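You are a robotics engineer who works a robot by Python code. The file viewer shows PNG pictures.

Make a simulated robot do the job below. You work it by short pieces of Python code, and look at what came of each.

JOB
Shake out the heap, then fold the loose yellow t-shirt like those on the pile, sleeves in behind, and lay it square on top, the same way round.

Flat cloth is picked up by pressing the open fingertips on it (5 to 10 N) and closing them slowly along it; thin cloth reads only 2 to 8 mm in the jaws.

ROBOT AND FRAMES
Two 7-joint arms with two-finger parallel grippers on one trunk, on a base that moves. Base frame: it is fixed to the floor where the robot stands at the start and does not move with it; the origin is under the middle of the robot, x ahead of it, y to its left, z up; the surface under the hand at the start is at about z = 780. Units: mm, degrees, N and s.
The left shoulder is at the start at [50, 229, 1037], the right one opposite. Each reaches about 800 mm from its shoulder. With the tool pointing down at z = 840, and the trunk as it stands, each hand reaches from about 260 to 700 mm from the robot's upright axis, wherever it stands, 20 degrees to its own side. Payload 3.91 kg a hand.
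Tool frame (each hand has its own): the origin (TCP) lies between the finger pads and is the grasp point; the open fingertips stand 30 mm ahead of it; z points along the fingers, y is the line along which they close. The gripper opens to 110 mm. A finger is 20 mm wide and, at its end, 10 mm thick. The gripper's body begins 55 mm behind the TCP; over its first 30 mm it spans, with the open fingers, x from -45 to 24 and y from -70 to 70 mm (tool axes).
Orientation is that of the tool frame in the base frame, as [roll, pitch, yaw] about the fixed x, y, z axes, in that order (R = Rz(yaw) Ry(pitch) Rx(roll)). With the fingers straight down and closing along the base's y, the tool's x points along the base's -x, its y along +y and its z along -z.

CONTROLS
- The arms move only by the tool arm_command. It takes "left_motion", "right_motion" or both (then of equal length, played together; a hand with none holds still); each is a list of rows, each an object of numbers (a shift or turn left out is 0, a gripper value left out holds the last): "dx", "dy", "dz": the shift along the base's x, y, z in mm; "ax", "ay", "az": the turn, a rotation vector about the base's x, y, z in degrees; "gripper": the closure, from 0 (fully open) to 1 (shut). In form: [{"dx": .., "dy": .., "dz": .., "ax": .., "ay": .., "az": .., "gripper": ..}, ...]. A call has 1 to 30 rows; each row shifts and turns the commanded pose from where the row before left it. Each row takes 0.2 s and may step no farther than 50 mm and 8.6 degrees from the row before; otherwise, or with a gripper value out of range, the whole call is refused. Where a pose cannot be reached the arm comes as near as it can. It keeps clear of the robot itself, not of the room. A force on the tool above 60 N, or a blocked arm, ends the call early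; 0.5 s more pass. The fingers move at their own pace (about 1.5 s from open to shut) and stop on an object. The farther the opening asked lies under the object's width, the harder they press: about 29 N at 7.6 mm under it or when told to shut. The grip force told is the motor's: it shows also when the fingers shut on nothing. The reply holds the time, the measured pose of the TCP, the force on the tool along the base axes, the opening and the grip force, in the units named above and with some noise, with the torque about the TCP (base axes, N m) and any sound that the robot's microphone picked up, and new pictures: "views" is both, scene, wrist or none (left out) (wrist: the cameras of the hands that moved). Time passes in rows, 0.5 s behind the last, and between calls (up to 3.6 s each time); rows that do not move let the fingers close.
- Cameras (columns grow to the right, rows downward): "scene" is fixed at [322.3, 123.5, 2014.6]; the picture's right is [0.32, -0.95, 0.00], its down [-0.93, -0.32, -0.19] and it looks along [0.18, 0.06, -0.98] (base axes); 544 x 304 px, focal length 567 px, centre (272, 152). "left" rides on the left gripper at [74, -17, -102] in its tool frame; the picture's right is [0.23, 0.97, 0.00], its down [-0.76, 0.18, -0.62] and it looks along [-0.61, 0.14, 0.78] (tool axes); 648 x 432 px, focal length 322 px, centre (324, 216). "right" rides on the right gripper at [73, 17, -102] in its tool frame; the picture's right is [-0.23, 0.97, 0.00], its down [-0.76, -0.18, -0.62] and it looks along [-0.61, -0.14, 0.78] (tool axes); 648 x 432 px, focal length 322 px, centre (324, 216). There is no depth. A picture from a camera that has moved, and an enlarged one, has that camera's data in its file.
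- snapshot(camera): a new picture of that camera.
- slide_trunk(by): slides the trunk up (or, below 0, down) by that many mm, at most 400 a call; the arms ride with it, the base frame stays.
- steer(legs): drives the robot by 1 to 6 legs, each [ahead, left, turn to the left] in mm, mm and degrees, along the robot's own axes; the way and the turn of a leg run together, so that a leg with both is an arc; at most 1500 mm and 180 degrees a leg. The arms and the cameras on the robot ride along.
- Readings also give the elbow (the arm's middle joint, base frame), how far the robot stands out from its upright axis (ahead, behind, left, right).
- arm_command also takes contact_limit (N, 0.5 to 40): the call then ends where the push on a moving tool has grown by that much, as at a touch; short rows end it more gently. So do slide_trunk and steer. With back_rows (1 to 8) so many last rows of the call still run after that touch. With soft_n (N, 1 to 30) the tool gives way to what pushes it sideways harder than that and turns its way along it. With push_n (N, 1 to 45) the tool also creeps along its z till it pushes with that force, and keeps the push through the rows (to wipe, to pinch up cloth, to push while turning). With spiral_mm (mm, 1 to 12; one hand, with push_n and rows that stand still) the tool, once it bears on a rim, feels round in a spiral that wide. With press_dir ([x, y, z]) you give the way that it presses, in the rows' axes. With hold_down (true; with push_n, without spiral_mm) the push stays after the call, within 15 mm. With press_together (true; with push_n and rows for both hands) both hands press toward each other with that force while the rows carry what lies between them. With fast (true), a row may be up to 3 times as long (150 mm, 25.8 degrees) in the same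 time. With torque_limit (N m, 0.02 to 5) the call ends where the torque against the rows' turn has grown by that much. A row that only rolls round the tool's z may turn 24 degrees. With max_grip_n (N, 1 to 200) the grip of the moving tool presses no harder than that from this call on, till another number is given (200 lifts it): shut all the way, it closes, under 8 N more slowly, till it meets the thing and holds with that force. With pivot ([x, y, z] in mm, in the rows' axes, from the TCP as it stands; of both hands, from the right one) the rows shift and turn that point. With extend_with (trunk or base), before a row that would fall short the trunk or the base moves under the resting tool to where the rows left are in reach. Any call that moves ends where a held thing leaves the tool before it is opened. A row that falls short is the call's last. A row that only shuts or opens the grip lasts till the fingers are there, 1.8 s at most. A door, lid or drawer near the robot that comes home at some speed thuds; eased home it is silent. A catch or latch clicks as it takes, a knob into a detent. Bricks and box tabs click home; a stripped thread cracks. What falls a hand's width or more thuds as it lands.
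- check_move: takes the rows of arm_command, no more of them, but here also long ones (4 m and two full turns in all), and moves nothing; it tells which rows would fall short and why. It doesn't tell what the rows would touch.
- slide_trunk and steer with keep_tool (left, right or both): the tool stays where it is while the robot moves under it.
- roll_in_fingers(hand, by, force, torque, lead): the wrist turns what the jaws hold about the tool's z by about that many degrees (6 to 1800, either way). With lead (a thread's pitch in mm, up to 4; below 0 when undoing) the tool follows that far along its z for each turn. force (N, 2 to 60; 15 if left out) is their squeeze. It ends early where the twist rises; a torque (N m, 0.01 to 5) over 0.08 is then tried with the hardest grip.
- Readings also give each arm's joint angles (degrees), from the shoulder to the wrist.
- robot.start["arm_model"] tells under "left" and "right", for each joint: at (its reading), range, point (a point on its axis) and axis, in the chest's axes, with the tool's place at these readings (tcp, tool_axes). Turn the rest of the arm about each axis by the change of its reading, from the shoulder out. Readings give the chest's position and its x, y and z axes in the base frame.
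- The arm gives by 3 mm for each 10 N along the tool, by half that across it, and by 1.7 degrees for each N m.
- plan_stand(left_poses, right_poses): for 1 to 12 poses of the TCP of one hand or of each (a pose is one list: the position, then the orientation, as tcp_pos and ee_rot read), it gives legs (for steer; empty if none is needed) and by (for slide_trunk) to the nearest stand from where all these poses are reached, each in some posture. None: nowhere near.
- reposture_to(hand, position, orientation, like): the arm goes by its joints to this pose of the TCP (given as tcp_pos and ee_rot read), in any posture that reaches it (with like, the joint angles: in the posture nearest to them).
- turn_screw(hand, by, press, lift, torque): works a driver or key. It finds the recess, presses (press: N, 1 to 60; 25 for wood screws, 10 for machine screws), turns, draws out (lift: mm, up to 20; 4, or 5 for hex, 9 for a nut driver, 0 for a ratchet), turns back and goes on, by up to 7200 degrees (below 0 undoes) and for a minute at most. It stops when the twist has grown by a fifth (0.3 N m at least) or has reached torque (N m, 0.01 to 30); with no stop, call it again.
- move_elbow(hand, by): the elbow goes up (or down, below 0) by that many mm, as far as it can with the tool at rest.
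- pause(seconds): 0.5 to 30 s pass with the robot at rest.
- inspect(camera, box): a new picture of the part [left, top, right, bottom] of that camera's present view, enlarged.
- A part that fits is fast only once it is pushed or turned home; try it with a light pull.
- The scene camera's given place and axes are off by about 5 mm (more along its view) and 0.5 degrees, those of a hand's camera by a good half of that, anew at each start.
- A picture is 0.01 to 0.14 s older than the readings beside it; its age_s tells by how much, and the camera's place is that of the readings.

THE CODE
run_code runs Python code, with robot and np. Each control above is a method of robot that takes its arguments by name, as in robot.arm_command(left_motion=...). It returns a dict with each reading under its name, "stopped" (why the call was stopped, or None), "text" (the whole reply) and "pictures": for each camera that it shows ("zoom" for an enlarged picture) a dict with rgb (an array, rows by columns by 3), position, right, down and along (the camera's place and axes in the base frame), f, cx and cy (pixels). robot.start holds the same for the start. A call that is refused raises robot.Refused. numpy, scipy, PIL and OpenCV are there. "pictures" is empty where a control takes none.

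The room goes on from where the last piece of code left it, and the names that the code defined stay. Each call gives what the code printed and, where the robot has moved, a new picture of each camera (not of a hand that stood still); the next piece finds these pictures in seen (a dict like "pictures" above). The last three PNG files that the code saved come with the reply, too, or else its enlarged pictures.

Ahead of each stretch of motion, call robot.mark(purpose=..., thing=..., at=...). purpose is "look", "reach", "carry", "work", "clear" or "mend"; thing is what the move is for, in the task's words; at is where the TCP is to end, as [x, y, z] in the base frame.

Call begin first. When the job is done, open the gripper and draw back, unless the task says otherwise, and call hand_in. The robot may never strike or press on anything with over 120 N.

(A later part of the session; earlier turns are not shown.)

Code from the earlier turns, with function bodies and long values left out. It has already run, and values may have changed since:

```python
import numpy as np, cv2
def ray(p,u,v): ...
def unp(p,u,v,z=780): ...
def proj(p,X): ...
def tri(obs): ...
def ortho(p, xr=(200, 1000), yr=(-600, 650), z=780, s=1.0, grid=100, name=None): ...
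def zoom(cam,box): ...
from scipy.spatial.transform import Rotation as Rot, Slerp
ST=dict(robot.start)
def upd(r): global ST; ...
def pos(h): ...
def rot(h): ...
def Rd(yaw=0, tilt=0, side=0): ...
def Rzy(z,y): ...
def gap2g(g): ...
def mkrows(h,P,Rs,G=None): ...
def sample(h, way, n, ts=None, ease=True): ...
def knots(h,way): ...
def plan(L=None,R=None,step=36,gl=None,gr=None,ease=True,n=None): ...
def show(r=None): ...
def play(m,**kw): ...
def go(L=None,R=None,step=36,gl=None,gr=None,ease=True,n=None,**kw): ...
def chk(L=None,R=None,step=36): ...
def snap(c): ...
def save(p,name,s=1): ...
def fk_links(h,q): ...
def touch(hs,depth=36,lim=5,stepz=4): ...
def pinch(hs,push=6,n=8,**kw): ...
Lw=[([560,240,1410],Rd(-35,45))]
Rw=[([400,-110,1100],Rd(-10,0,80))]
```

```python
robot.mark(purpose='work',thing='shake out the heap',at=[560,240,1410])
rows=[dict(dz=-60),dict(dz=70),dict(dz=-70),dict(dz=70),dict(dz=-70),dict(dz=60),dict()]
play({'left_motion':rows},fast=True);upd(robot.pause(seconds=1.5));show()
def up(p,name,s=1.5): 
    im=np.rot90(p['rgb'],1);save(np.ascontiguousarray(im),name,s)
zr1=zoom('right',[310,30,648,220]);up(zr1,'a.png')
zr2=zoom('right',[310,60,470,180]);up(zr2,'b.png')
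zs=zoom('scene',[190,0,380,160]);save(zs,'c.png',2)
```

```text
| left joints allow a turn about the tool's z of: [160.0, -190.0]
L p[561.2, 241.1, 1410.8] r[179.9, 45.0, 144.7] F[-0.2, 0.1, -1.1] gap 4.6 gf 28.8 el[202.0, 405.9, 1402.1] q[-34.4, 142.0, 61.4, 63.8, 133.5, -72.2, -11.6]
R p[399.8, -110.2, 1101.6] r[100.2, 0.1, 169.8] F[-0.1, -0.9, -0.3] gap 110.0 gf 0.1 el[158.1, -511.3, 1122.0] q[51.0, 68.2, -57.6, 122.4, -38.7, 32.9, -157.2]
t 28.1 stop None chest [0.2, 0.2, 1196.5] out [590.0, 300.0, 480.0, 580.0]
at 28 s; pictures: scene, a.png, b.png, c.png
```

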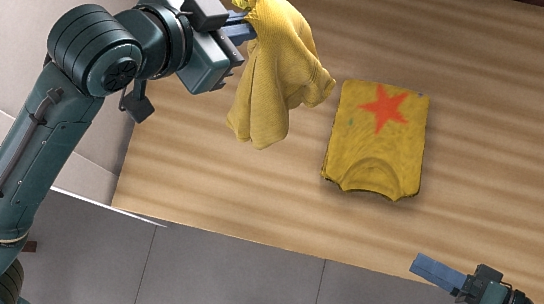

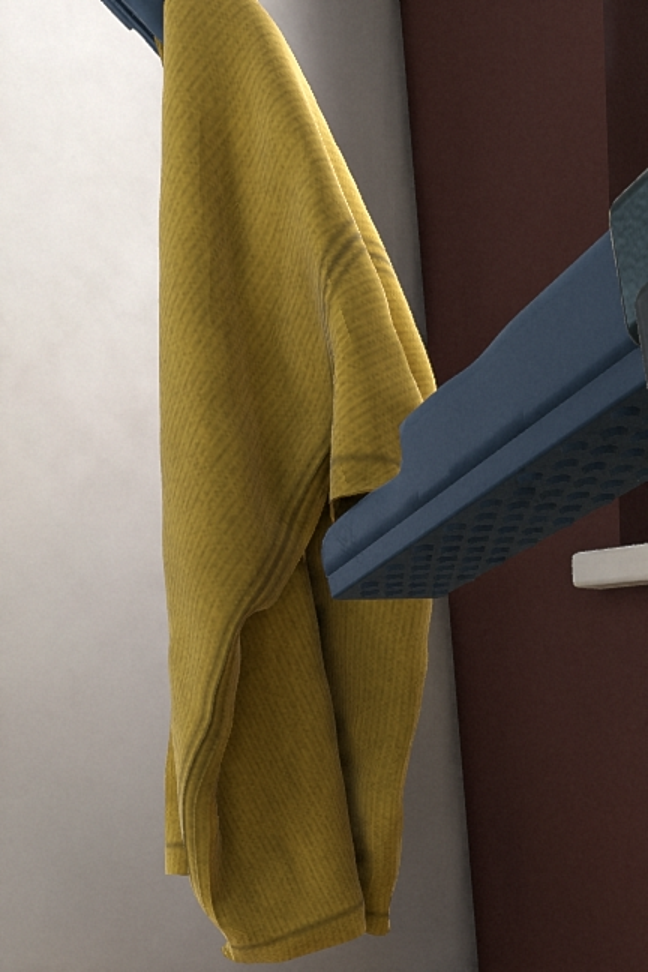

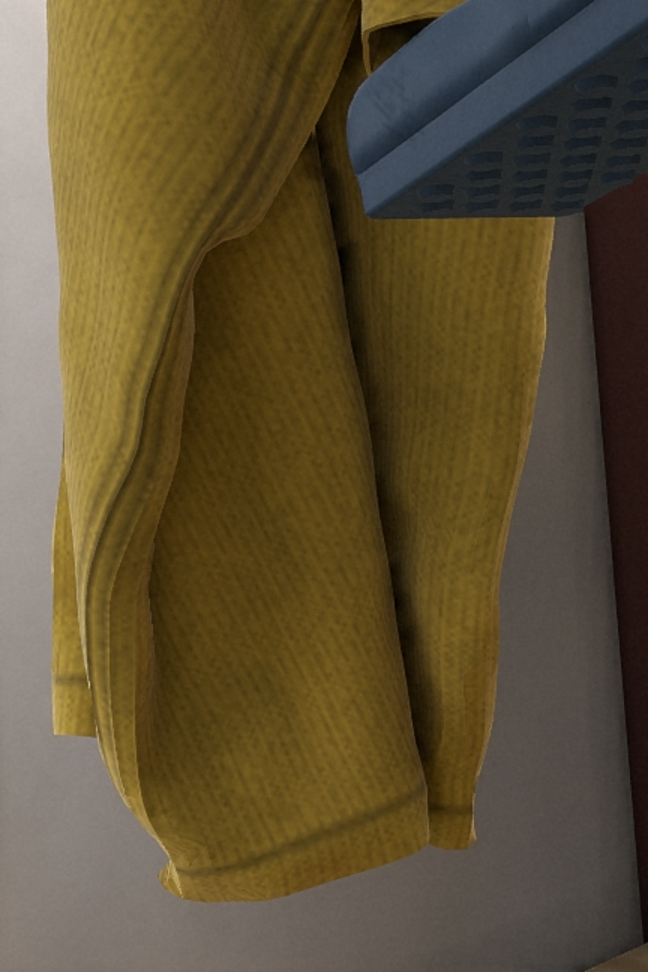

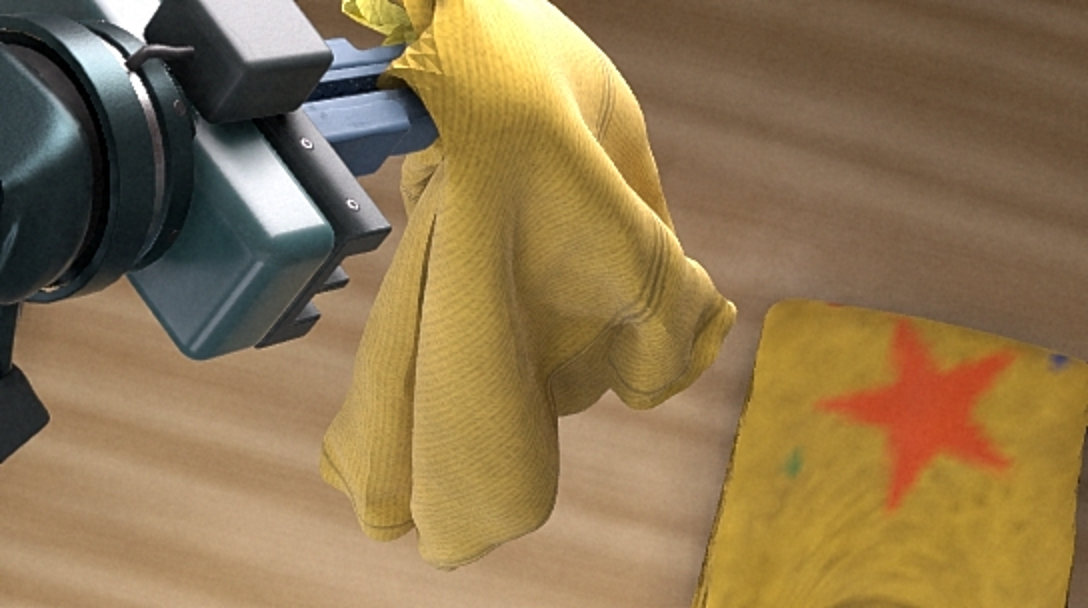

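```python
def unrot(p,x,y,s=1.5):
    # pixel in picture made by up() -> original pixel
    W=p['rgb'].shape[1]; return (p, W-y/s, x/s)
def sc(p,x,y,s): return (p,x/s,y/s)
print('hem corner',tri([unrot(zr2,165,880),sc(zs,447,570,2)]))
print('armhole seam',tri([unrot(zr1,352,245),sc(zs,662,255,2)]))
print('cuff near',tri([unrot(zr1,333,497),sc(zs,610,388,2)]))
print('hem left',tri([unrot(zr2,53,735),sc(zs,375,541,2)]))
zl1=zoom('left',[220,0,450,230]);save(zl1,'a.png',1.5)
zs2=zoom('scene',[225,0,345,70]);save(zs2,'b.png',2)
zr3=zoom('right',[470,50,648,180]);up(zr3,'c.png')
```

```text
hem corner (array([ 507.94481487,  205.06351354, 1019.20201503]), [array([ -5.8, -20. ]), array([ 5.2, -5.5])])
armhole seam (array([ 583.95205604,  146.34795705, 1301.15007227]), [array([-2.4, -8.1]), array([ 6.3, -3.6])])
cuff near (array([ 561.19364879,  151.52141255, 1208.14163644]), [array([ -2.6, -10.7]), array([ 7.1, -4.9])])
hem left (array([ 503.37168137,  238.01609344, 1053.88714095]), [array([ -4.6, -18.3]), array([ 4.8, -5.3])])
at 28 s; pictures: a.png, b.png, c.png
```

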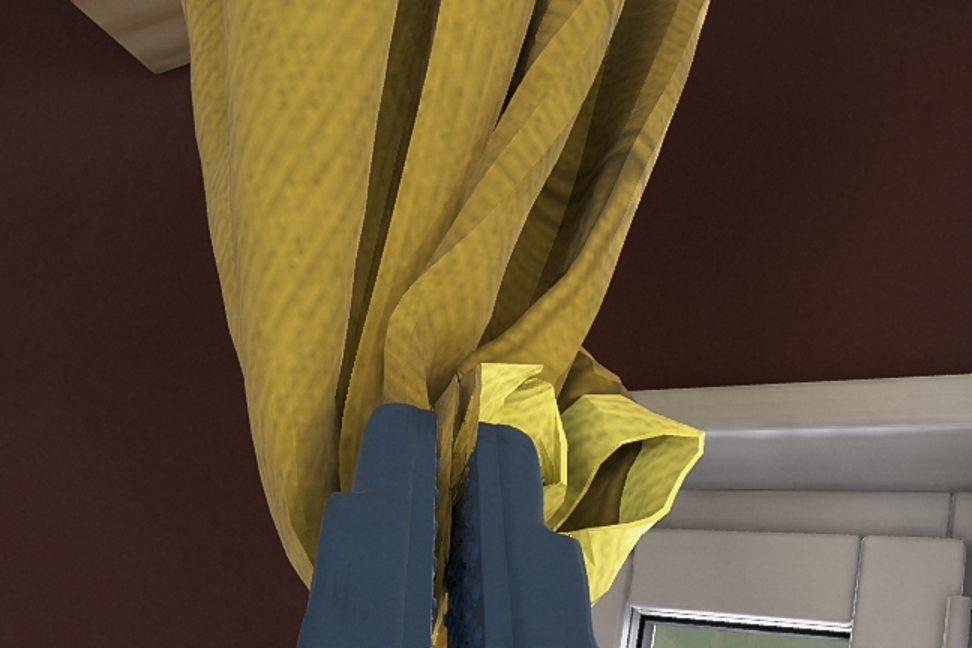

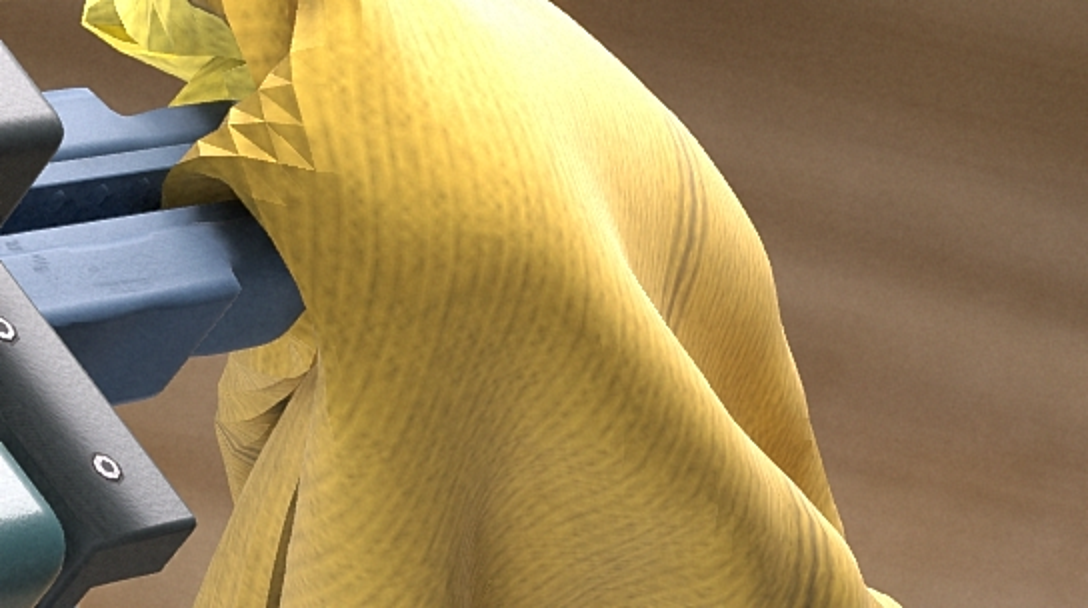

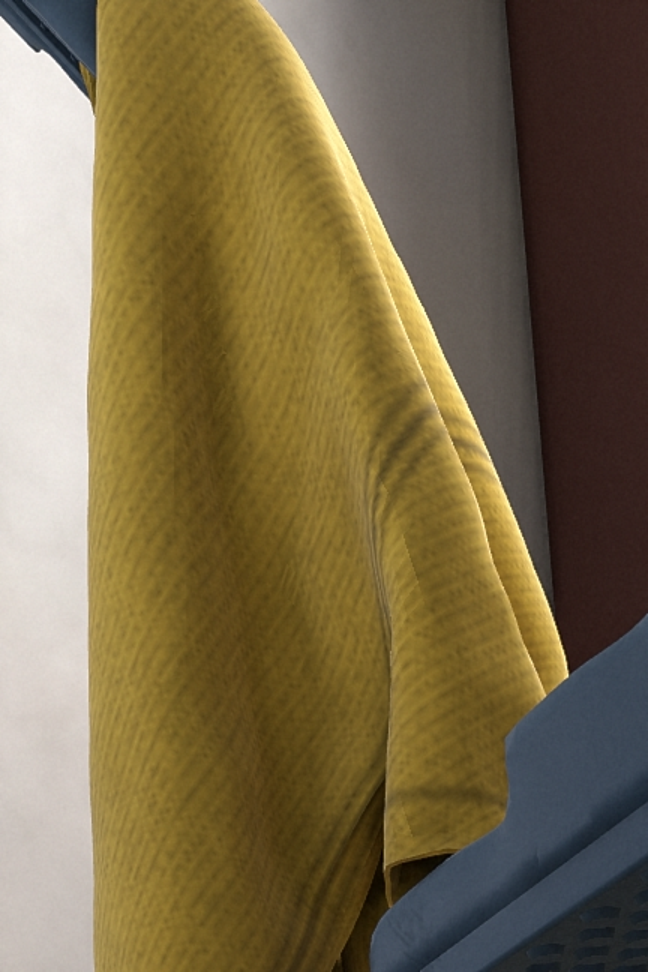

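```python
from scipy.optimize import least_squares
AM=robot.start['arm_model']
def chest():
    return np.array(ST['chest position'],float),np.array(ST['chest axes'],float).T
def ik(h,p,R,q0,ch=None,w=0.02):
    c,A=ch or chest()
    pl=A.T@(np.array(p,float)-c);Tl=A.T@R.as_matrix()
    lo,hi=np.array(AM[h]['range']).T
    q0=np.clip(np.array(q0,float),lo+1,hi-1)
    def f(q):
        pts,T=fk_links(h,q)
        return np.r_[pts[7]-pl,Rot.from_matrix(T@Tl.T).as_rotvec(degrees=True)*3,w*(q-q0)]
    s=least_squares(f,q0,bounds=(lo+.5,hi-.5),max_nfev=40)
    pts,T=fk_links(h,s.x)
    return np.round(s.x,0),round(float(np.linalg.norm(s.fun[:6])),1),np.round(A@pts[3]+c)
def Q(h): return np.array(ST[h+'_joint angles'])
# right: level, pointing at azimuth az, camera below
def Rlevel(az,pitch=0): return Rd(az,90+pitch)
print(np.round(Rlevel(50).as_matrix(),2))
for az in (30,50,70):
    print(az,ik('right',[500,80,980],Rlevel(az),[70,50,-70,90,120,-30,-40]))
print(ik('right',[520,-60,1350],Rd(90,20),[70,50,-70,90,120,-60,-40]))
print(ik('left',[560,170,1360],Rd(45,10),Q('left')))
Lw=[([560,170,1360],Rd(50,10,-25))]
print(ik('left',*Lw[0],Q('left')))
chk(L=Lw)
```

```text
[[-0.   -0.77  0.64]
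 [ 0.    0.64  0.77]
 [-1.    0.   -0.  ]]
30 (array([ 48.,  19., -84., 101., 139.,  51., -89.]), 0.0, array([ 274., -309.,  996.]))
50 (array([ 55.,  26., -88.,  99., 130.,  26., -72.]), 0.0, array([ 286., -347., 1033.]))
70 (array([ 38.,  22., -58.,  90., 119., -19., -75.]), 0.0, array([ 239., -327.,  970.]))
(array([ 120.,   10.,  -76.,   42.,  115., -111.,  -44.]), 0.0, array([ 314., -262., 1357.]))
(array([ -52.,  146.,   90.,   72.,  103., -100.,   85.]), 73.3, array([ 264.,  384., 1361.]))
(array([-52., 146.,  90.,  71., 104., -89.,  89.]), 19.9, array([ 263.,  384., 1362.]))
left hand would fall short: row 10, 11, 12, 13, 14 (row 10: joint 2 at its end (1 is at the shoulder); short by 7.0 mm and 6.0 degrees; another posture of the arm reaches the last pose; with extend_with the robot looks for a place from which the rows are in reach)
at 28 s; pictures: scene
```

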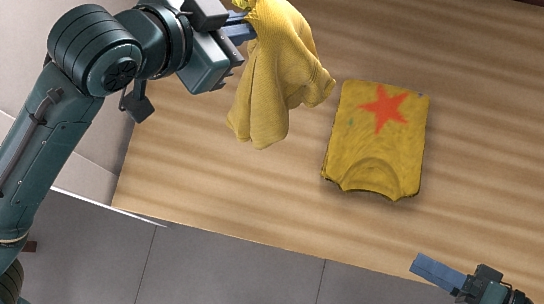

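```python
def Rlean(yaw,lean=0,az=0):
    # camera yaw as Rd, fingers leaning by 'lean' toward base azimuth az
    ax=np.array([np.sin(np.radians(az)),-np.cos(np.radians(az)),0])
    return Rot.from_rotvec(ax*lean,degrees=True)*Rd(yaw)
print(np.round(Rlean(0,30,0).as_matrix()[:,2],2))
Lw=[([550,215,1370],Rlean(45,30,-40))]
print(ik('left',*Lw[0],Q('left')))
r=chk(L=Lw)
if 'every row is in reach' in r['text']:
    robot.mark(purpose='work',thing='shake out the heap',at=[550,215,1370])
    go(L=Lw,step=30);upd(robot.pause(seconds=1.0));show()
    zr1=zoom('right',[290,30,648,220]);up(zr1,'a.png')
    zs=zoom('scene',[190,0,380,190]);save(zs,'c.png',2)
```

```text
[ 0.5   0.   -0.87]
(array([-42., 146.,  71.,  61., 126., -87.,  74.]), 0.0, array([ 237.,  384., 1391.]))
every row is in reach
| left joints allow a turn about the tool's z of: [250.0, -90.0]
L p[549.8, 214.6, 1370.1] r[-149.8, 2.7, -134.3] F[0.0, 0.0, -0.7] gap 4.3 gf 29.2 el[231.8, 383.9, 1395.9] q[-40.8, 146.7, 68.1, 61.3, 128.8, -85.6, 73.5]
R p[399.8, -110.2, 1101.6] r[100.2, 0.1, 169.8] F[0.0, -0.6, -0.4] gap 110.0 gf 0.1 el[157.9, -511.0, 1123.0] q[50.9, 68.2, -57.6, 122.4, -38.6, 32.8, -157.3]
t 33.4 stop None chest [-0.1, -0.1, 1197.0] out [580.0, 300.0, 460.0, 580.0]
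at 34 s; pictures: scene, left, a.png, c.png
```

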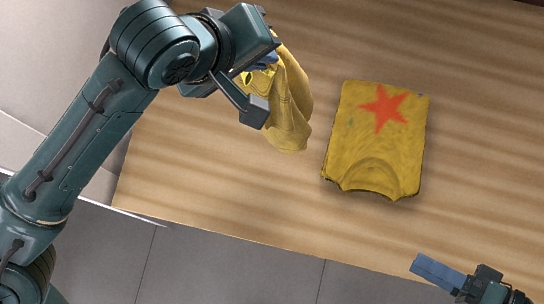

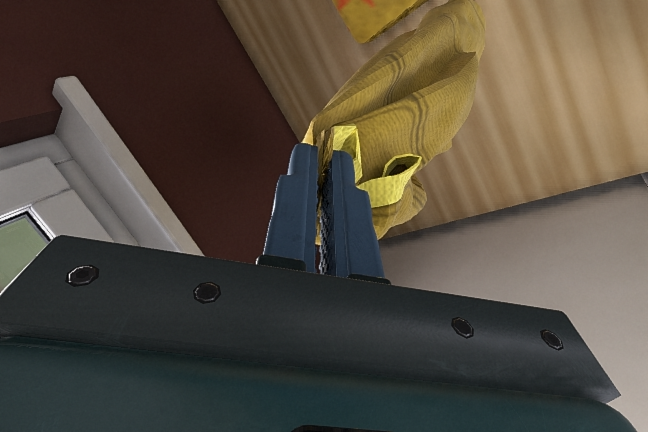

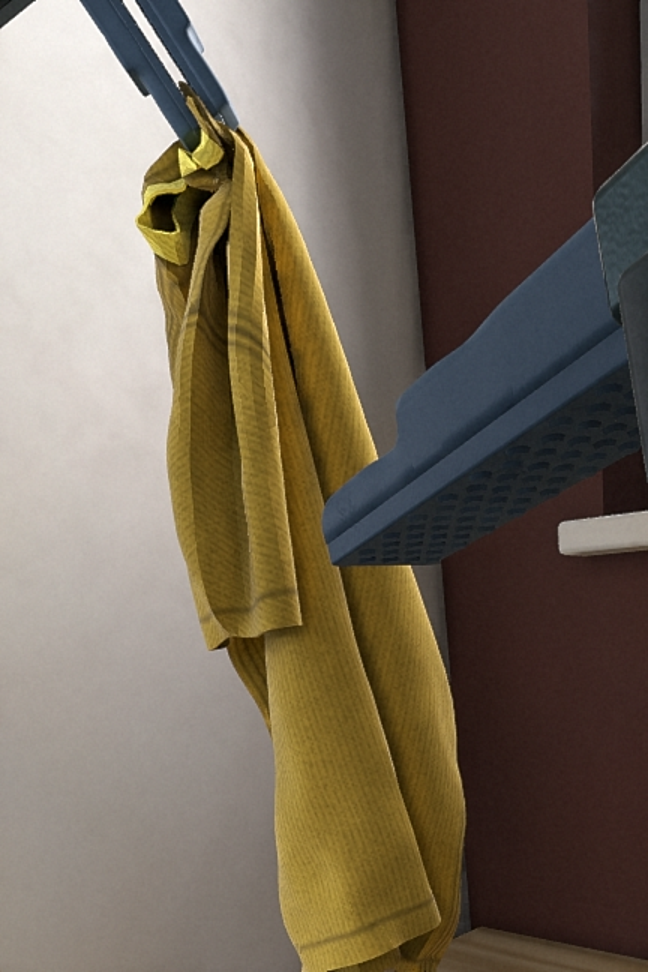

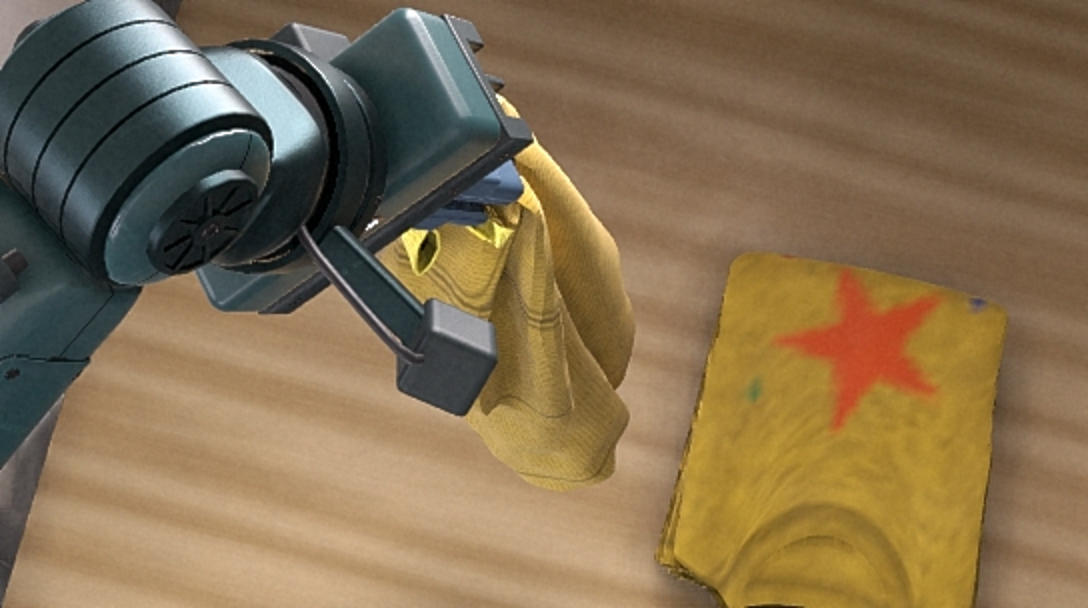

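```python
RR=snap('right');SS=snap('scene')
zr2=zoom('right',[250,100,430,220]);up(zr2,'a.png')
zs=zoom('scene',[250,70,330,165]);save(zs,'c.png',2)
zl=zoom('left',[330,0,510,120]);save(zl,'b.png',1.5)
```

```text
at 34 s; pictures: a.png, c.png, b.png
```

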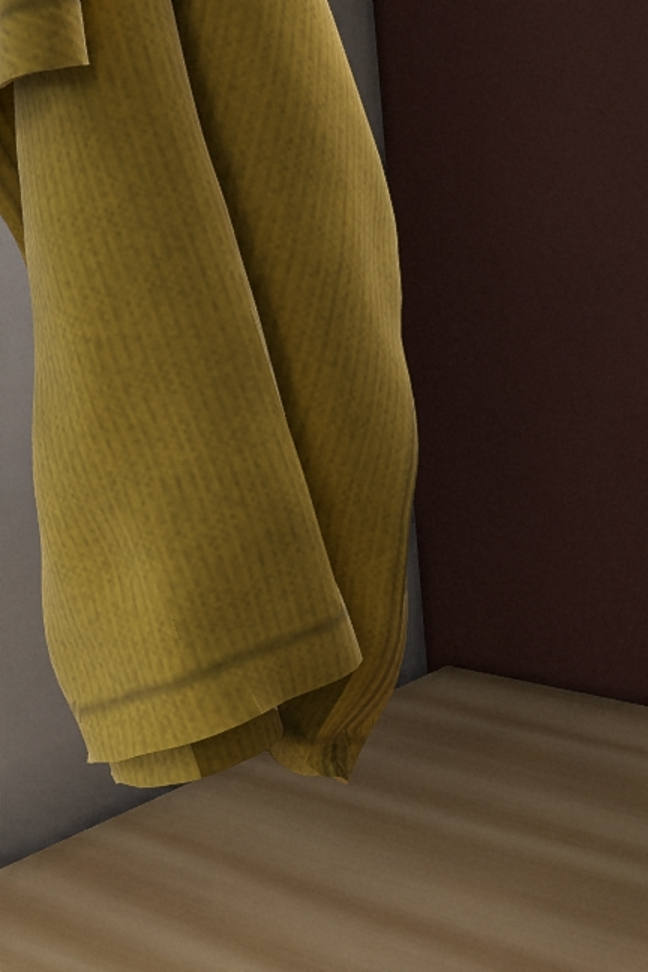

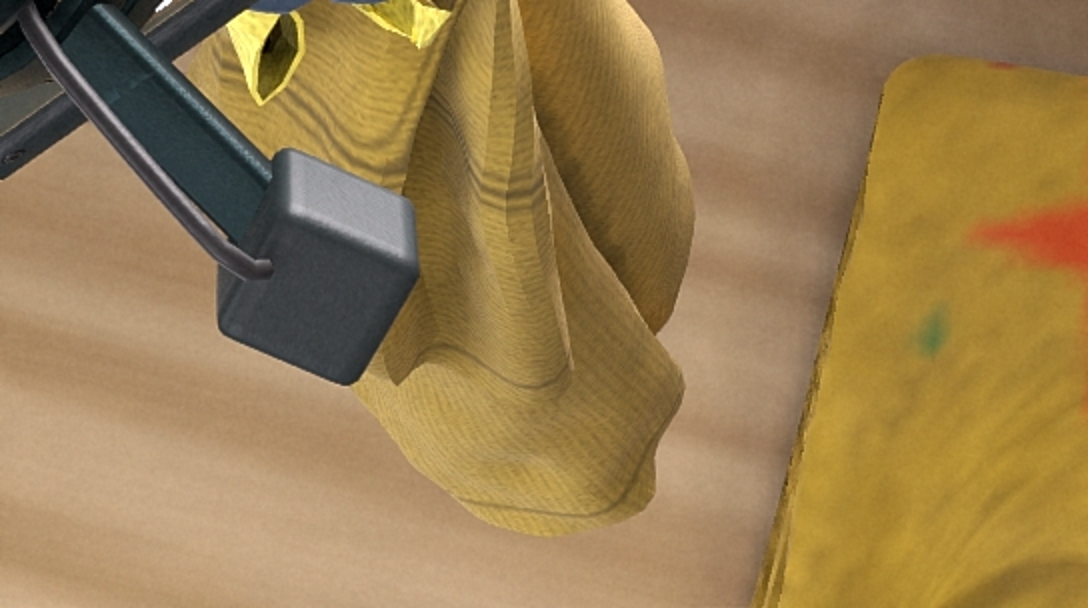

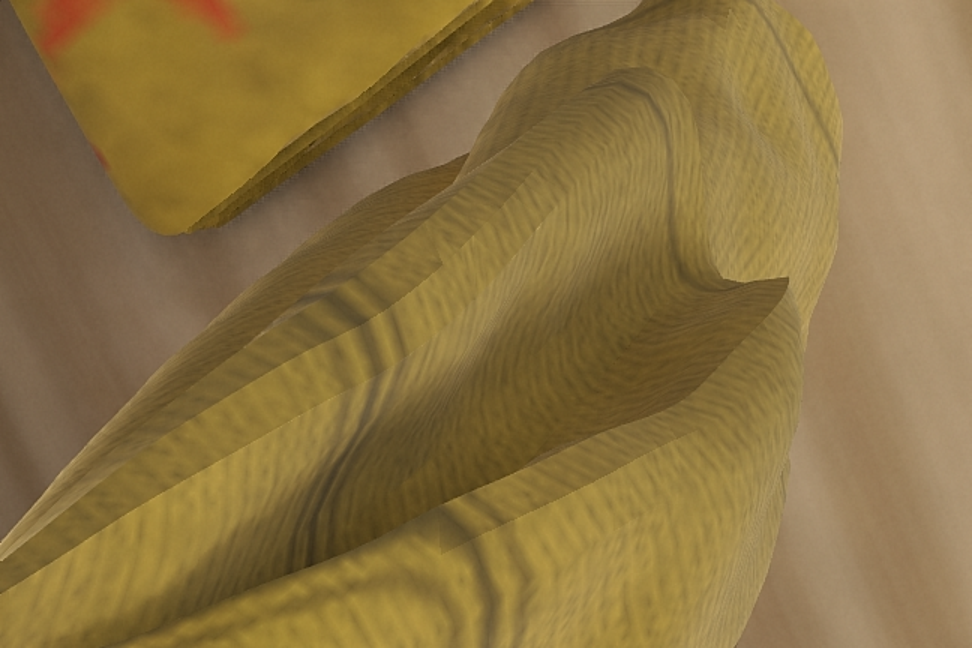

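```python
print('corner',tri([unrot(zr2,347,780),sc(zs,655,334,2)]))
print('lobe R',tri([unrot(zr2,360,662),sc(zs,684,385,2)]))
print('lobe mid',tri([unrot(zr2,268,710),sc(zs,655,490,2)]))
print('lobe L',tri([unrot(zr2,88,762),sc(zs,500,528,2)]))
print('bulge',tri([unrot(zr2,417,430),sc(zs,694,215,2)]))
print('cuff tip',tri([unrot(zr1,213,650),sc(zs,400,384,2),sc(zl,788,278,1.5)]))
print('cuff R',tri([unrot(zr1,302,626),sc(zs,571,375,2),sc(zl,630,68,1.5)]))
```

```text
corner (array([589.94709395, 145.68036869, 960.82137148]), [array([2.6, 7.2]), array([-4.1,  3.1])])
lobe R (array([574.69192326, 128.15789274, 999.29390102]), [array([ -3.7, -11.3]), array([ 6.1, -4.5])])
lobe mid (array([543.59762313, 126.54331639, 997.00760128]), [array([ -4.2, -12.8]), array([ 6.2, -5.2])])
lobe L (array([520.33693714, 166.54234492, 984.01716517]), [array([-3.1, -9.2]), array([ 4.1, -4.1])])
bulge (array([ 609.71030345,  139.01688464, 1049.99446647]), [array([ -4.3, -14. ]), array([ 8.6, -5.6])])
cuff tip (array([ 520.35897862,  195.2454577 , 1136.7897748 ]), [array([-1.2, -4.2]), array([ 5.9, -9.4]), array([12.8, -6.3])])
cuff R (array([ 534.9471253 ,  154.67679193, 1143.25267129]), [array([ -3.5, -12.6]), array([ 7.7, -9.4]), array([-9.8, -7.4])])
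at 34 s; pictures: none, as the robot has not moved
```

```python
Lw=[([505,225,1450],Rlean(35,35,-40))]
print(ik('left',*Lw[0],Q('left')))
chk(L=Lw)
for az in (70,80,90):
  for pit in (0,15):
    R_=Rlevel(az,pit);zt=R_.as_matrix()[:,2]
    c=np.array([535,145,1050.])
    print(az,pit,ik('right',c-zt*130,R_,[50,50,-60,90,130,-30,-70]),ik('right',c-zt*10,R_,[50,50,-60,90,130,-30,-70]))
```

```text
(array([-34., 146.,  72.,  57., 130., -93.,  64.]), 0.0, array([ 206.,  384., 1416.]))
every row is in reach
70 0 (array([ 49.,  37., -65., 103., 127., -13., -68.]), 0.0, array([ 252., -401., 1035.])) (array([ 58.,  17., -72.,  84., 126.,  -9., -67.]), 0.0, array([ 310., -299., 1042.]))
70 15 (array([ 26.,  21., -42.,  92., 138., -30., -99.]), 0.0, array([ 192., -329.,  939.])) (array([ 38.,   5., -47.,  77., 133., -25., -97.]), 0.0, array([ 251., -240.,  960.]))
80 0 (array([ 49.,  31., -57.,  91., 135., -34., -77.]), 0.0, array([ 262., -376., 1024.])) (array([ 55.,  13., -63.,  76., 130., -28., -76.]), 0.0, array([ 305., -280., 1028.]))
80 15 (array([  35.,   20.,  -44.,   80.,  145.,  -45., -100.]), 0.0, array([ 230., -324.,  963.])) (array([ 43.,   4., -49.,  69., 139., -38., -98.]), 0.0, array([ 272., -238.,  980.]))
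90 0 (array([ 53.,  25., -56.,  75., 140., -52., -84.]), 0.0, array([ 288., -346., 1035.])) (array([ 57.,   9., -60.,  65., 135., -45., -83.]), 0.0, array([ 314., -259., 1036.]))
90 15 (array([  44.,   16.,  -47.,   63.,  148.,  -62., -100.]), 0.0, array([ 269., -303.,  989.])) (array([ 49.,   2., -50.,  57., 144., -52., -99.]), 0.0, array([ 292., -226., 1003.]))
at 34 s; pictures: scene
```

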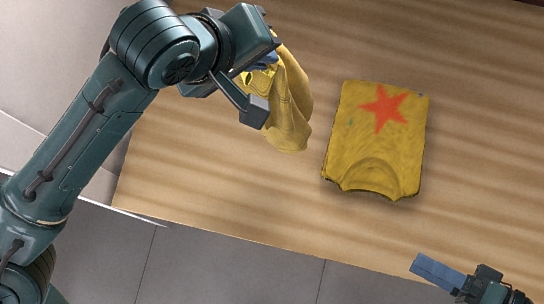

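```python
robot.mark(purpose='carry',thing='loose yellow t-shirt',at=[505,225,1450])
go(L=[([505,225,1450],Rlean(40,35,-40))],step=25)
R_=Rlevel(88,5);zt=R_.as_matrix()[:,2];c=np.array([538,150,1050.]);p=c-zt*130
q,e,el=ik('right',p,R_,[50,30,-55,80,135,-45,-85]);print(p,q,e,el)
robot.mark(purpose='reach',thing='hem corner of the t-shirt',at=p.round().tolist())
r=upd(robot.reposture_to(hand='right',position=p.tolist(),orientation=R_.as_euler('xyz',degrees=True).tolist(),like=q.tolist()));print(r['text'][-300:]);show()
```

```text
| left joints allow a turn about the tool's z of: [240.0, -100.0]
[ 533.48032983   20.57358038 1038.66975344] [ 48.  23. -52.  74. 141. -52. -88.] 0.0 [ 276. -334. 1012.]
-104.2, 74.1, 24.3, 47.6, 54.5]
right_elbow: [323.9, -361.0, 1135.0]
trunk travel left (down, up): [-417.0, 86.0]
robot x, y, heading: [0.4, 2.7, -0.1]
stands out: [600.0, 300.0, 450.0, 430.0]
chest position: [-0.1, -0.1, 1197.0]
chest axes: [[1.0, 0.0, -0.0001], [0.0, 1.0, 0.0], [0.0001, 0.0, 1.0]]
L p[504.5, 224.7, 1450.0] r[-145.8, 5.4, -138.1] F[0.0, -0.2, -0.8] gap 4.4 gf 29.0 el[205.0, 382.9, 1418.9] q[-33.5, 146.9, 70.9, 56.1, 131.3, -92.8, 69.1]
R p[533.4, 20.1, 1038.4] r[1.6, 85.1, 89.5] F[0.3, -1.5, 0.0] gap 110.0 gf 0.0 el[323.9, -361.0, 1135.0] q[78.3, 28.7, -104.2, 74.1, 24.3, 47.6, 54.5]
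t 39.9 stop None chest [-0.1, -0.1, 1197.0] out [600.0, 300.0, 450.0, 430.0]
at 40 s; pictures: scene, right, left
```

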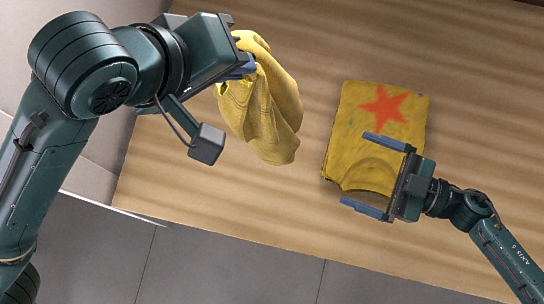

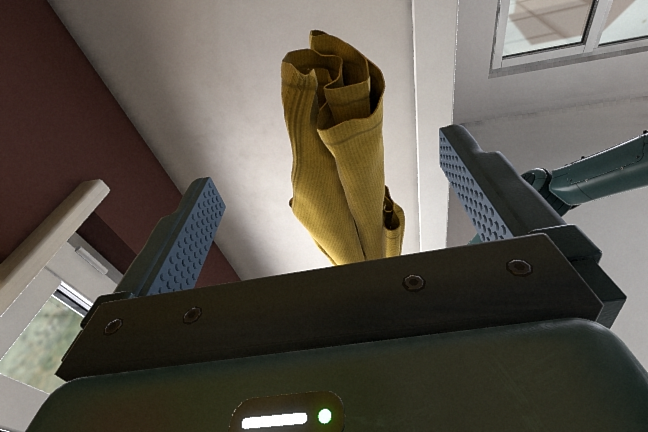

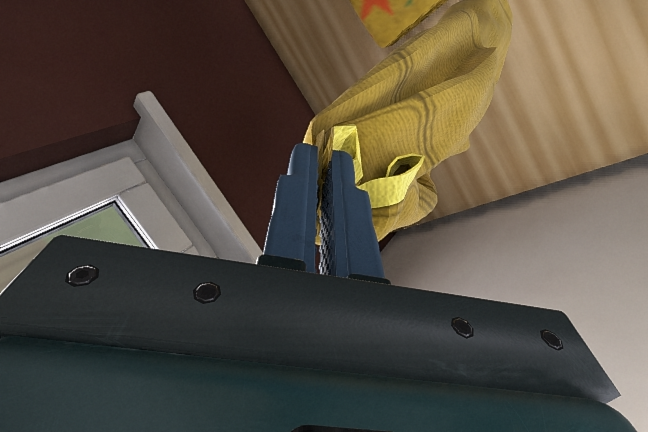

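```python
def up2(p,name,s=1.5): save(np.ascontiguousarray(np.rot90(p['rgb'],2)),name,s)
def unrot2(p,x,y,s=1.5):
    H,W=p['rgb'].shape[:2]; return (p,W-x/s,H-y/s)
zr4=zoom('right',[240,20,430,190]);up2(zr4,'a.png')
zs4=zoom('scene',[240,80,320,175]);save(zs4,'c.png',2)
```

```text
at 40 s; pictures: a.png, c.png
```

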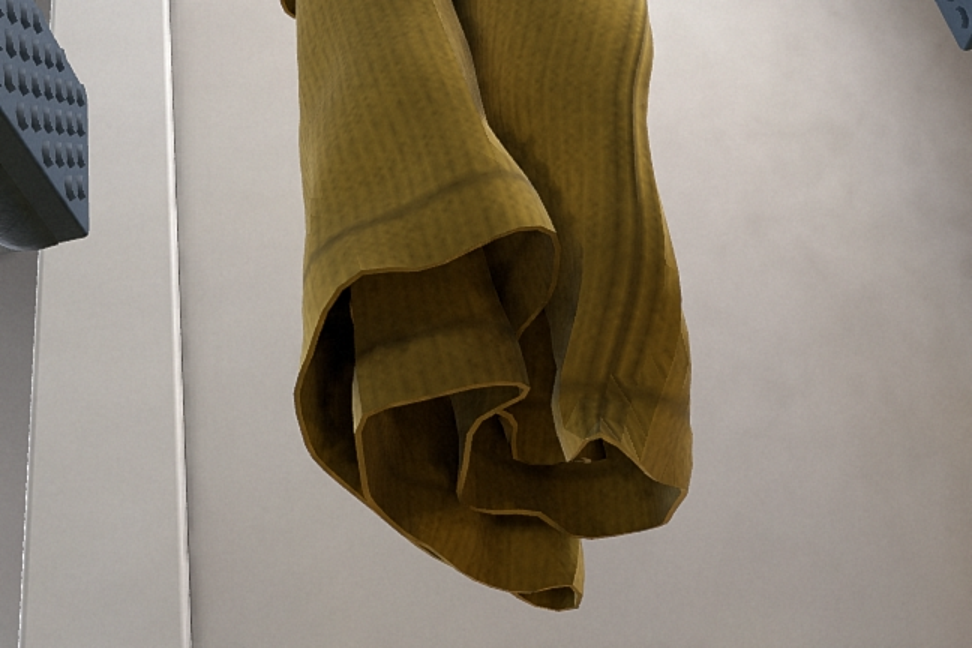

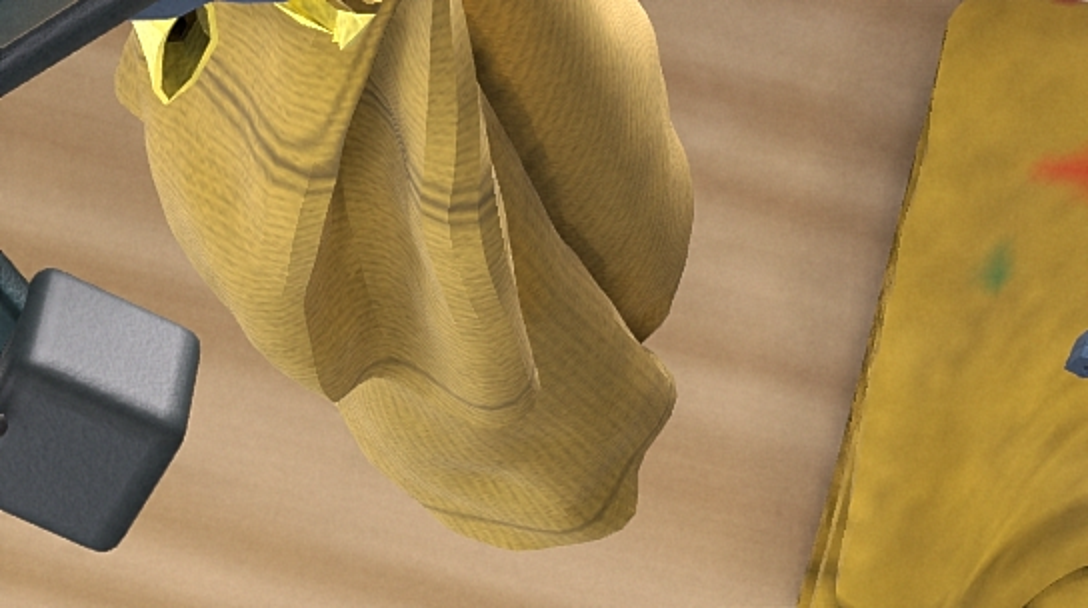

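```python
def moved(p,c0,c1,yaw):
    Qr=Rot.from_euler('z',yaw,degrees=True);q=dict(p)
    q['position']=Qr.apply(np.array(p['position'])-c0)+c1
    for k in ('right','down','along'): q[k]=Qr.apply(p[k])
    return q
t0=np.array([549.8,214.6,1370.1])+30*Rlean(45,30,-40).as_matrix()[:,2];t1=pos('left')+30*rot('left').as_matrix()[:,2]
zr2m=moved(zr2,t0,t1,-5)
print('lobeR',tri([unrot(zr2m,360,662),unrot2(zr4,555,232)]),tri([sc(zs4,676,395,2),unrot2(zr4,555,232)]))
print('seam',tri([unrot(zr2m,325,762),unrot2(zr4,600,437)]))
print('tip',tri([unrot(zr2m,347,780),unrot2(zr4,685,492)]),tri([unrot(zr2m,347,780),unrot2(zr4,650,470)]),tri([sc(zs4,660,325,2),unrot2(zr4,685,492)]))
print('inner lobe',tri([unrot(zr2m,280,745),unrot2(zr4,527,388)]),tri([unrot(zr2m,200,778),unrot2(zr4,362,418)]))
for y in (130,145,160):
    for px in [(600,437),(565,455),(688,490),(527,388),(555,232)]:
        o,d=ray(*unrot2(zr4,*px));print(y,px,np.round(o+d*(y-o[1])/d[1]))
```

```text
lobeR (array([ 548.06130549,  151.78706158, 1073.4072965 ]), [array([3.3, 3.3]), array([ 3.4, -5.3])]) (array([ 538.41485828,  139.81764057, 1065.52658414]), [array([  9.4, -14.4]), array([ 28.4, -16.1])])
seam (array([ 549.92923207,  172.39182896, 1039.91762182]), [array([2. , 1.7]), array([ 1.9, -3.4])])
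tip (array([ 564.15091805,  178.93718441, 1028.09324744]), [array([2.5, 2.1]), array([ 2.4, -4.4])]) (array([ 557.59047956,  172.37422484, 1031.68527518]), [array([2.2, 1.8]), array([ 2.1, -3.8])]) (array([ 558.21894415,  153.17569039, 1021.23286812]), [array([ 1.5, -2.5]), array([ 5.3, -3.3])])
inner lobe (array([ 536.76965656,  172.94080537, 1051.26632136]), [array([5.7, 4.9]), array([ 5.5, -8.9])]) (array([ 504.8109684 ,  170.53916227, 1052.97877915]), [array([2.9, 2.1]), array([ 2.7, -4.2])])
130 (600, 437) [ 544.  130. 1026.]
130 (565, 455) [ 538.  130. 1025.]
130 (688, 490) [ 556.  130. 1015.]
130 (527, 388) [ 534.  130. 1037.]
130 (555, 232) [ 546.  130. 1063.]
145 (600, 437) [ 546.  145. 1031.]
145 (565, 455) [ 540.  145. 1030.]
145 (688, 490) [ 559.  145. 1020.]
145 (527, 388) [ 536.  145. 1043.]
145 (555, 232) [ 548.  145. 1071.]
160 (600, 437) [ 549.  160. 1036.]
160 (565, 455) [ 542.  160. 1035.]
160 (688, 490) [ 562.  160. 1024.]
160 (527, 388) [ 538.  160. 1048.]
160 (555, 232) [ 551.  160. 1079.]
at 40 s; pictures: none, as the robot has not moved
```

```python
Rg=Rlevel(92,18);zt=Rg.as_matrix()[:,2]
tip=np.array([555,145,1036.]);p=tip-30*zt
robot.mark(purpose='reach',thing='hem corner of the t-shirt',at=p.round().tolist())
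go(R=[(p,Rg)],gr=gap2g(36),step=14);show()
zr5=zoom('right',[200,60,460,240]);up2(zr5,'a.png')
```

```text
| right joints allow a turn about the tool's z of: [120.0, -240.0]
L p[504.4, 224.6, 1450.0] r[-145.8, 5.4, -138.1] F[-0.1, 0.1, -0.5] gap 4.4 gf 29.3 el[205.0, 381.9, 1419.0] q[-33.5, 146.9, 70.9, 56.1, 131.3, -92.8, 69.1]
R p[555.7, 116.6, 1027.0] r[-0.3, 71.8, 91.7] F[0.6, -1.8, -0.5] gap 35.6 gf 0.1 el[338.0, -229.0, 1080.8] q[68.5, 3.7, -97.5, 41.3, 26.3, 64.3, 53.7]
t 41.9 stop None chest [-0.1, -0.1, 1197.0] out [610.0, 300.0, 450.0, 300.0]
at 42 s; pictures: scene, right, a.png
```

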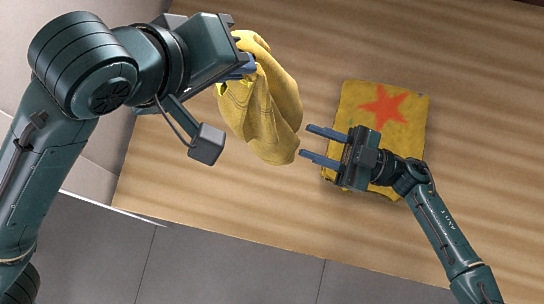

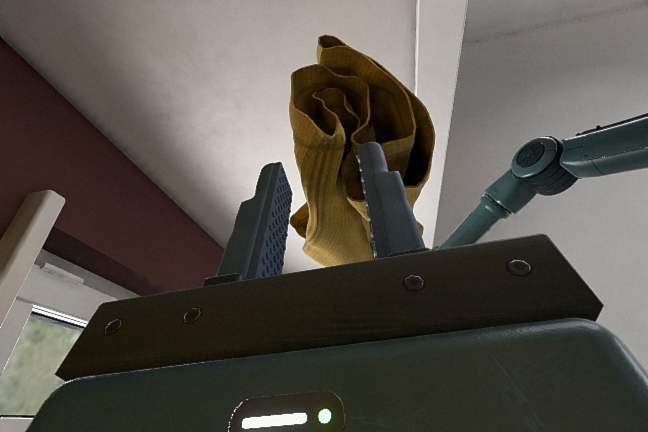

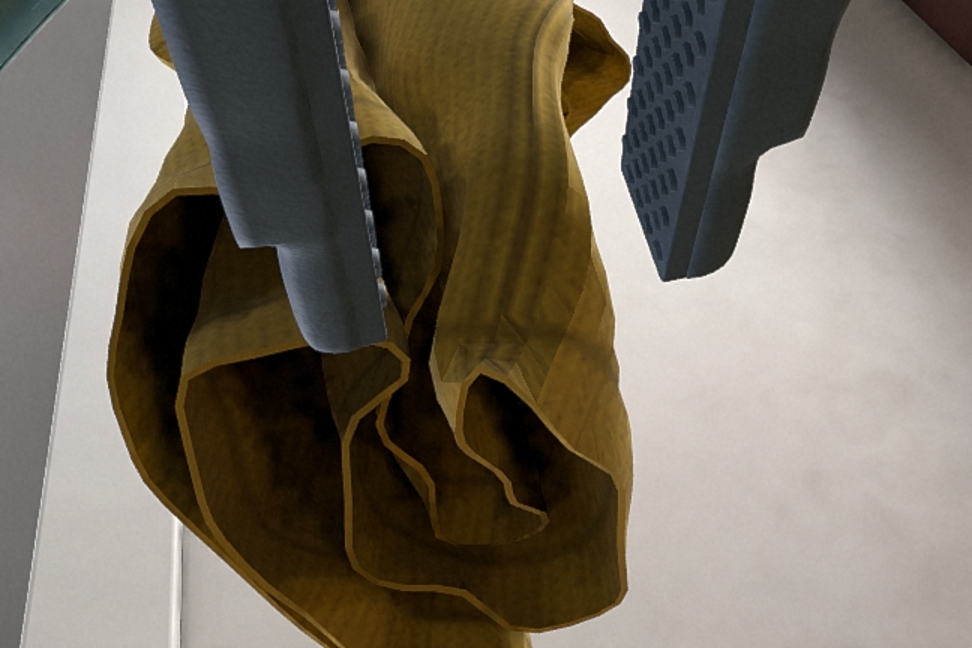

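```python
for nm,a_,b_ in [('seam',(600,437),(482,372)),('outer',(684,492),(612,472)),('inner',(567,461),(458,432)),('lobe',(527,388),(408,360)),('lobeR',(553,232),(425,158)),('back',(668,525),(625,592))]:
    print(nm,tri([unrot2(zr4,*a_),unrot2(zr5,*b_)]))
# fingertips as the camera sees them
Rm=rot('right').as_matrix()
for sy in (-1,1):
  for sx in (-1,1):
    X=pos('right')+Rm@np.array([10*sx,17.8*sy,30]);u=proj(zr5,X);print(np.round(X),np.round((np.array([648,432])-u)*1.5))
```

```text
seam (array([ 549.30786313,  165.22552115, 1038.19389776]), [array([ 1. , -0.5]), array([-1.2,  0.7])])
outer (array([ 565.19898682,  182.99830945, 1030.19264809]), [array([ 2. , -0.9]), array([-2.6,  1.3])])
inner (array([ 544.06888699,  178.10513979, 1039.65180818]), [array([-0.2,  0.1]), array([ 0.4, -0.2])])
lobe (array([ 539.23730281,  177.10390413, 1055.09233861]), [array([ 0.6, -0.4]), array([-0.7,  0.4])])
lobeR (array([ 548.98354825,  155.12184688, 1076.59061404]), [array([ 1.9, -0.9]), array([-2.2,  1.1])])
back (array([ 567.03116073,  220.81138706, 1035.05366766]), [array([ 2.6, -1.3]), array([-3.3,  1.9])])
[ 573.  143. 1046.] [619. 177.]
[ 572.  149. 1027.] [664. 304.]
[ 537.  141. 1046.] [362. 227.]
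[ 537.  148. 1027.] [386. 364.]
at 42 s; pictures: none, as the robot has not moved
```

```python
Rg=Rlevel(82,20);zt=Rg.as_matrix()[:,2]
tip=np.array([557.5,188,1053.]);p=tip-30*zt
robot.mark(purpose='reach',thing='hem corner of the t-shirt',at=p.round().tolist())
go(R=[(p-zt*22-[0,0,3],Rlevel(85,20)),(p,Rg)],gr=gap2g(31),step=12);show()
zr6=zoom('right',[200,60,460,240]);up2(zr6,'a.png')
```

```text
| right joints allow a turn about the tool's z of: [140.0, -240.0]
L p[504.4, 224.8, 1450.0] r[-145.8, 5.4, -138.1] F[0.0, -0.1, -0.5] gap 4.4 gf 29.0 el[204.1, 383.0, 1419.0] q[-33.5, 146.7, 70.9, 56.4, 131.3, -92.7, 69.2]
R p[553.4, 160.5, 1042.6] r[0.3, 70.2, 82.6] F[0.9, -2.0, -0.7] gap 30.6 gf 0.0 el[334.0, -225.1, 1072.7] q[66.5, 3.0, -92.4, 50.7, 32.4, 48.3, 41.9]
t 43.5 stop None chest [-0.0, 0.1, 1198.0] out [600.0, 300.0, 450.0, 300.0]
at 44 s; pictures: scene, right, a.png
```

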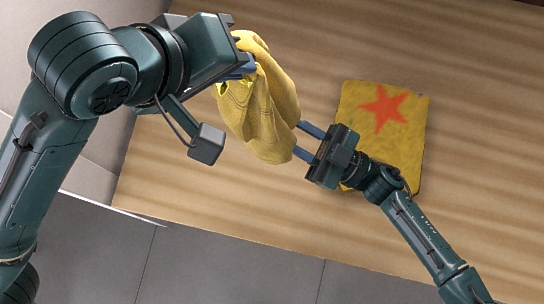

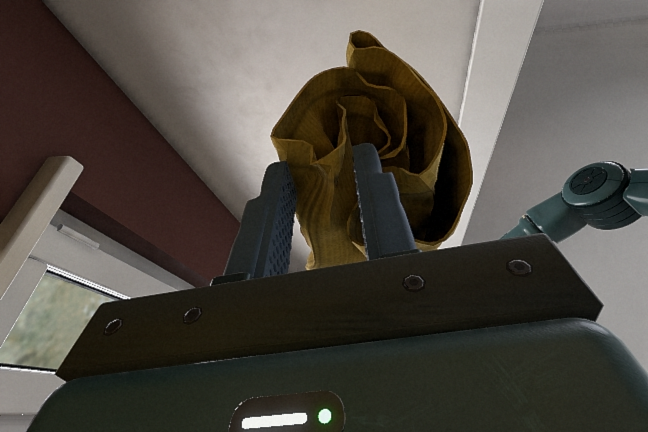

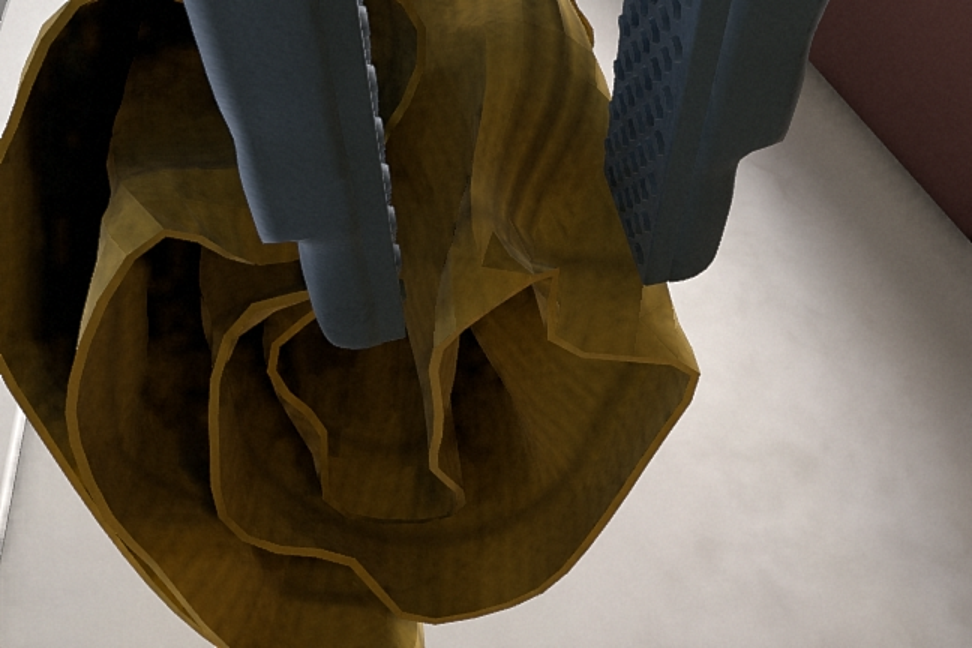

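```python
Rm=rot('right').as_matrix()
def intool(h,X): return rot(h).as_matrix().T@(np.array(X)-pos(h))
for nm,px,z in [('seam',(550,272),1038),('seam',(550,272),1042),('inner',(440,345),1040),('outer',(695,375),1031),('outer2',(550,340),1035),('lobe',(305,262),1055)]:
    X=unp(*unrot2(zr6,*px),z);print(nm,X.round(),intool('right',X).round())
zs4=zoom('scene',[260,105,330,175]);save(zs4,'c.png',2)
zr7=zoom('right',[250,110,400,250]);im=zr7['rgb'].astype(float);im=(np.clip(im/140,0,1)**.7*255).astype(np.uint8);save(np.ascontiguousarray(np.rot90(im,2)),'a.png',1.5)
```

```text
seam [ 558.  177. 1038.] [10. -2. 15.]
seam [ 559.  181. 1042.] [ 8. -3. 19.]
inner [ 546.  189. 1040.] [12. 11. 24.]
outer [ 575.  189. 1031.] [ 22. -17.  26.]
outer2 [ 558.  185. 1035.] [16. -1. 21.]
lobe [ 531.  186. 1055.] [-4. 25. 25.]
at 44 s; pictures: c.png, a.png
```

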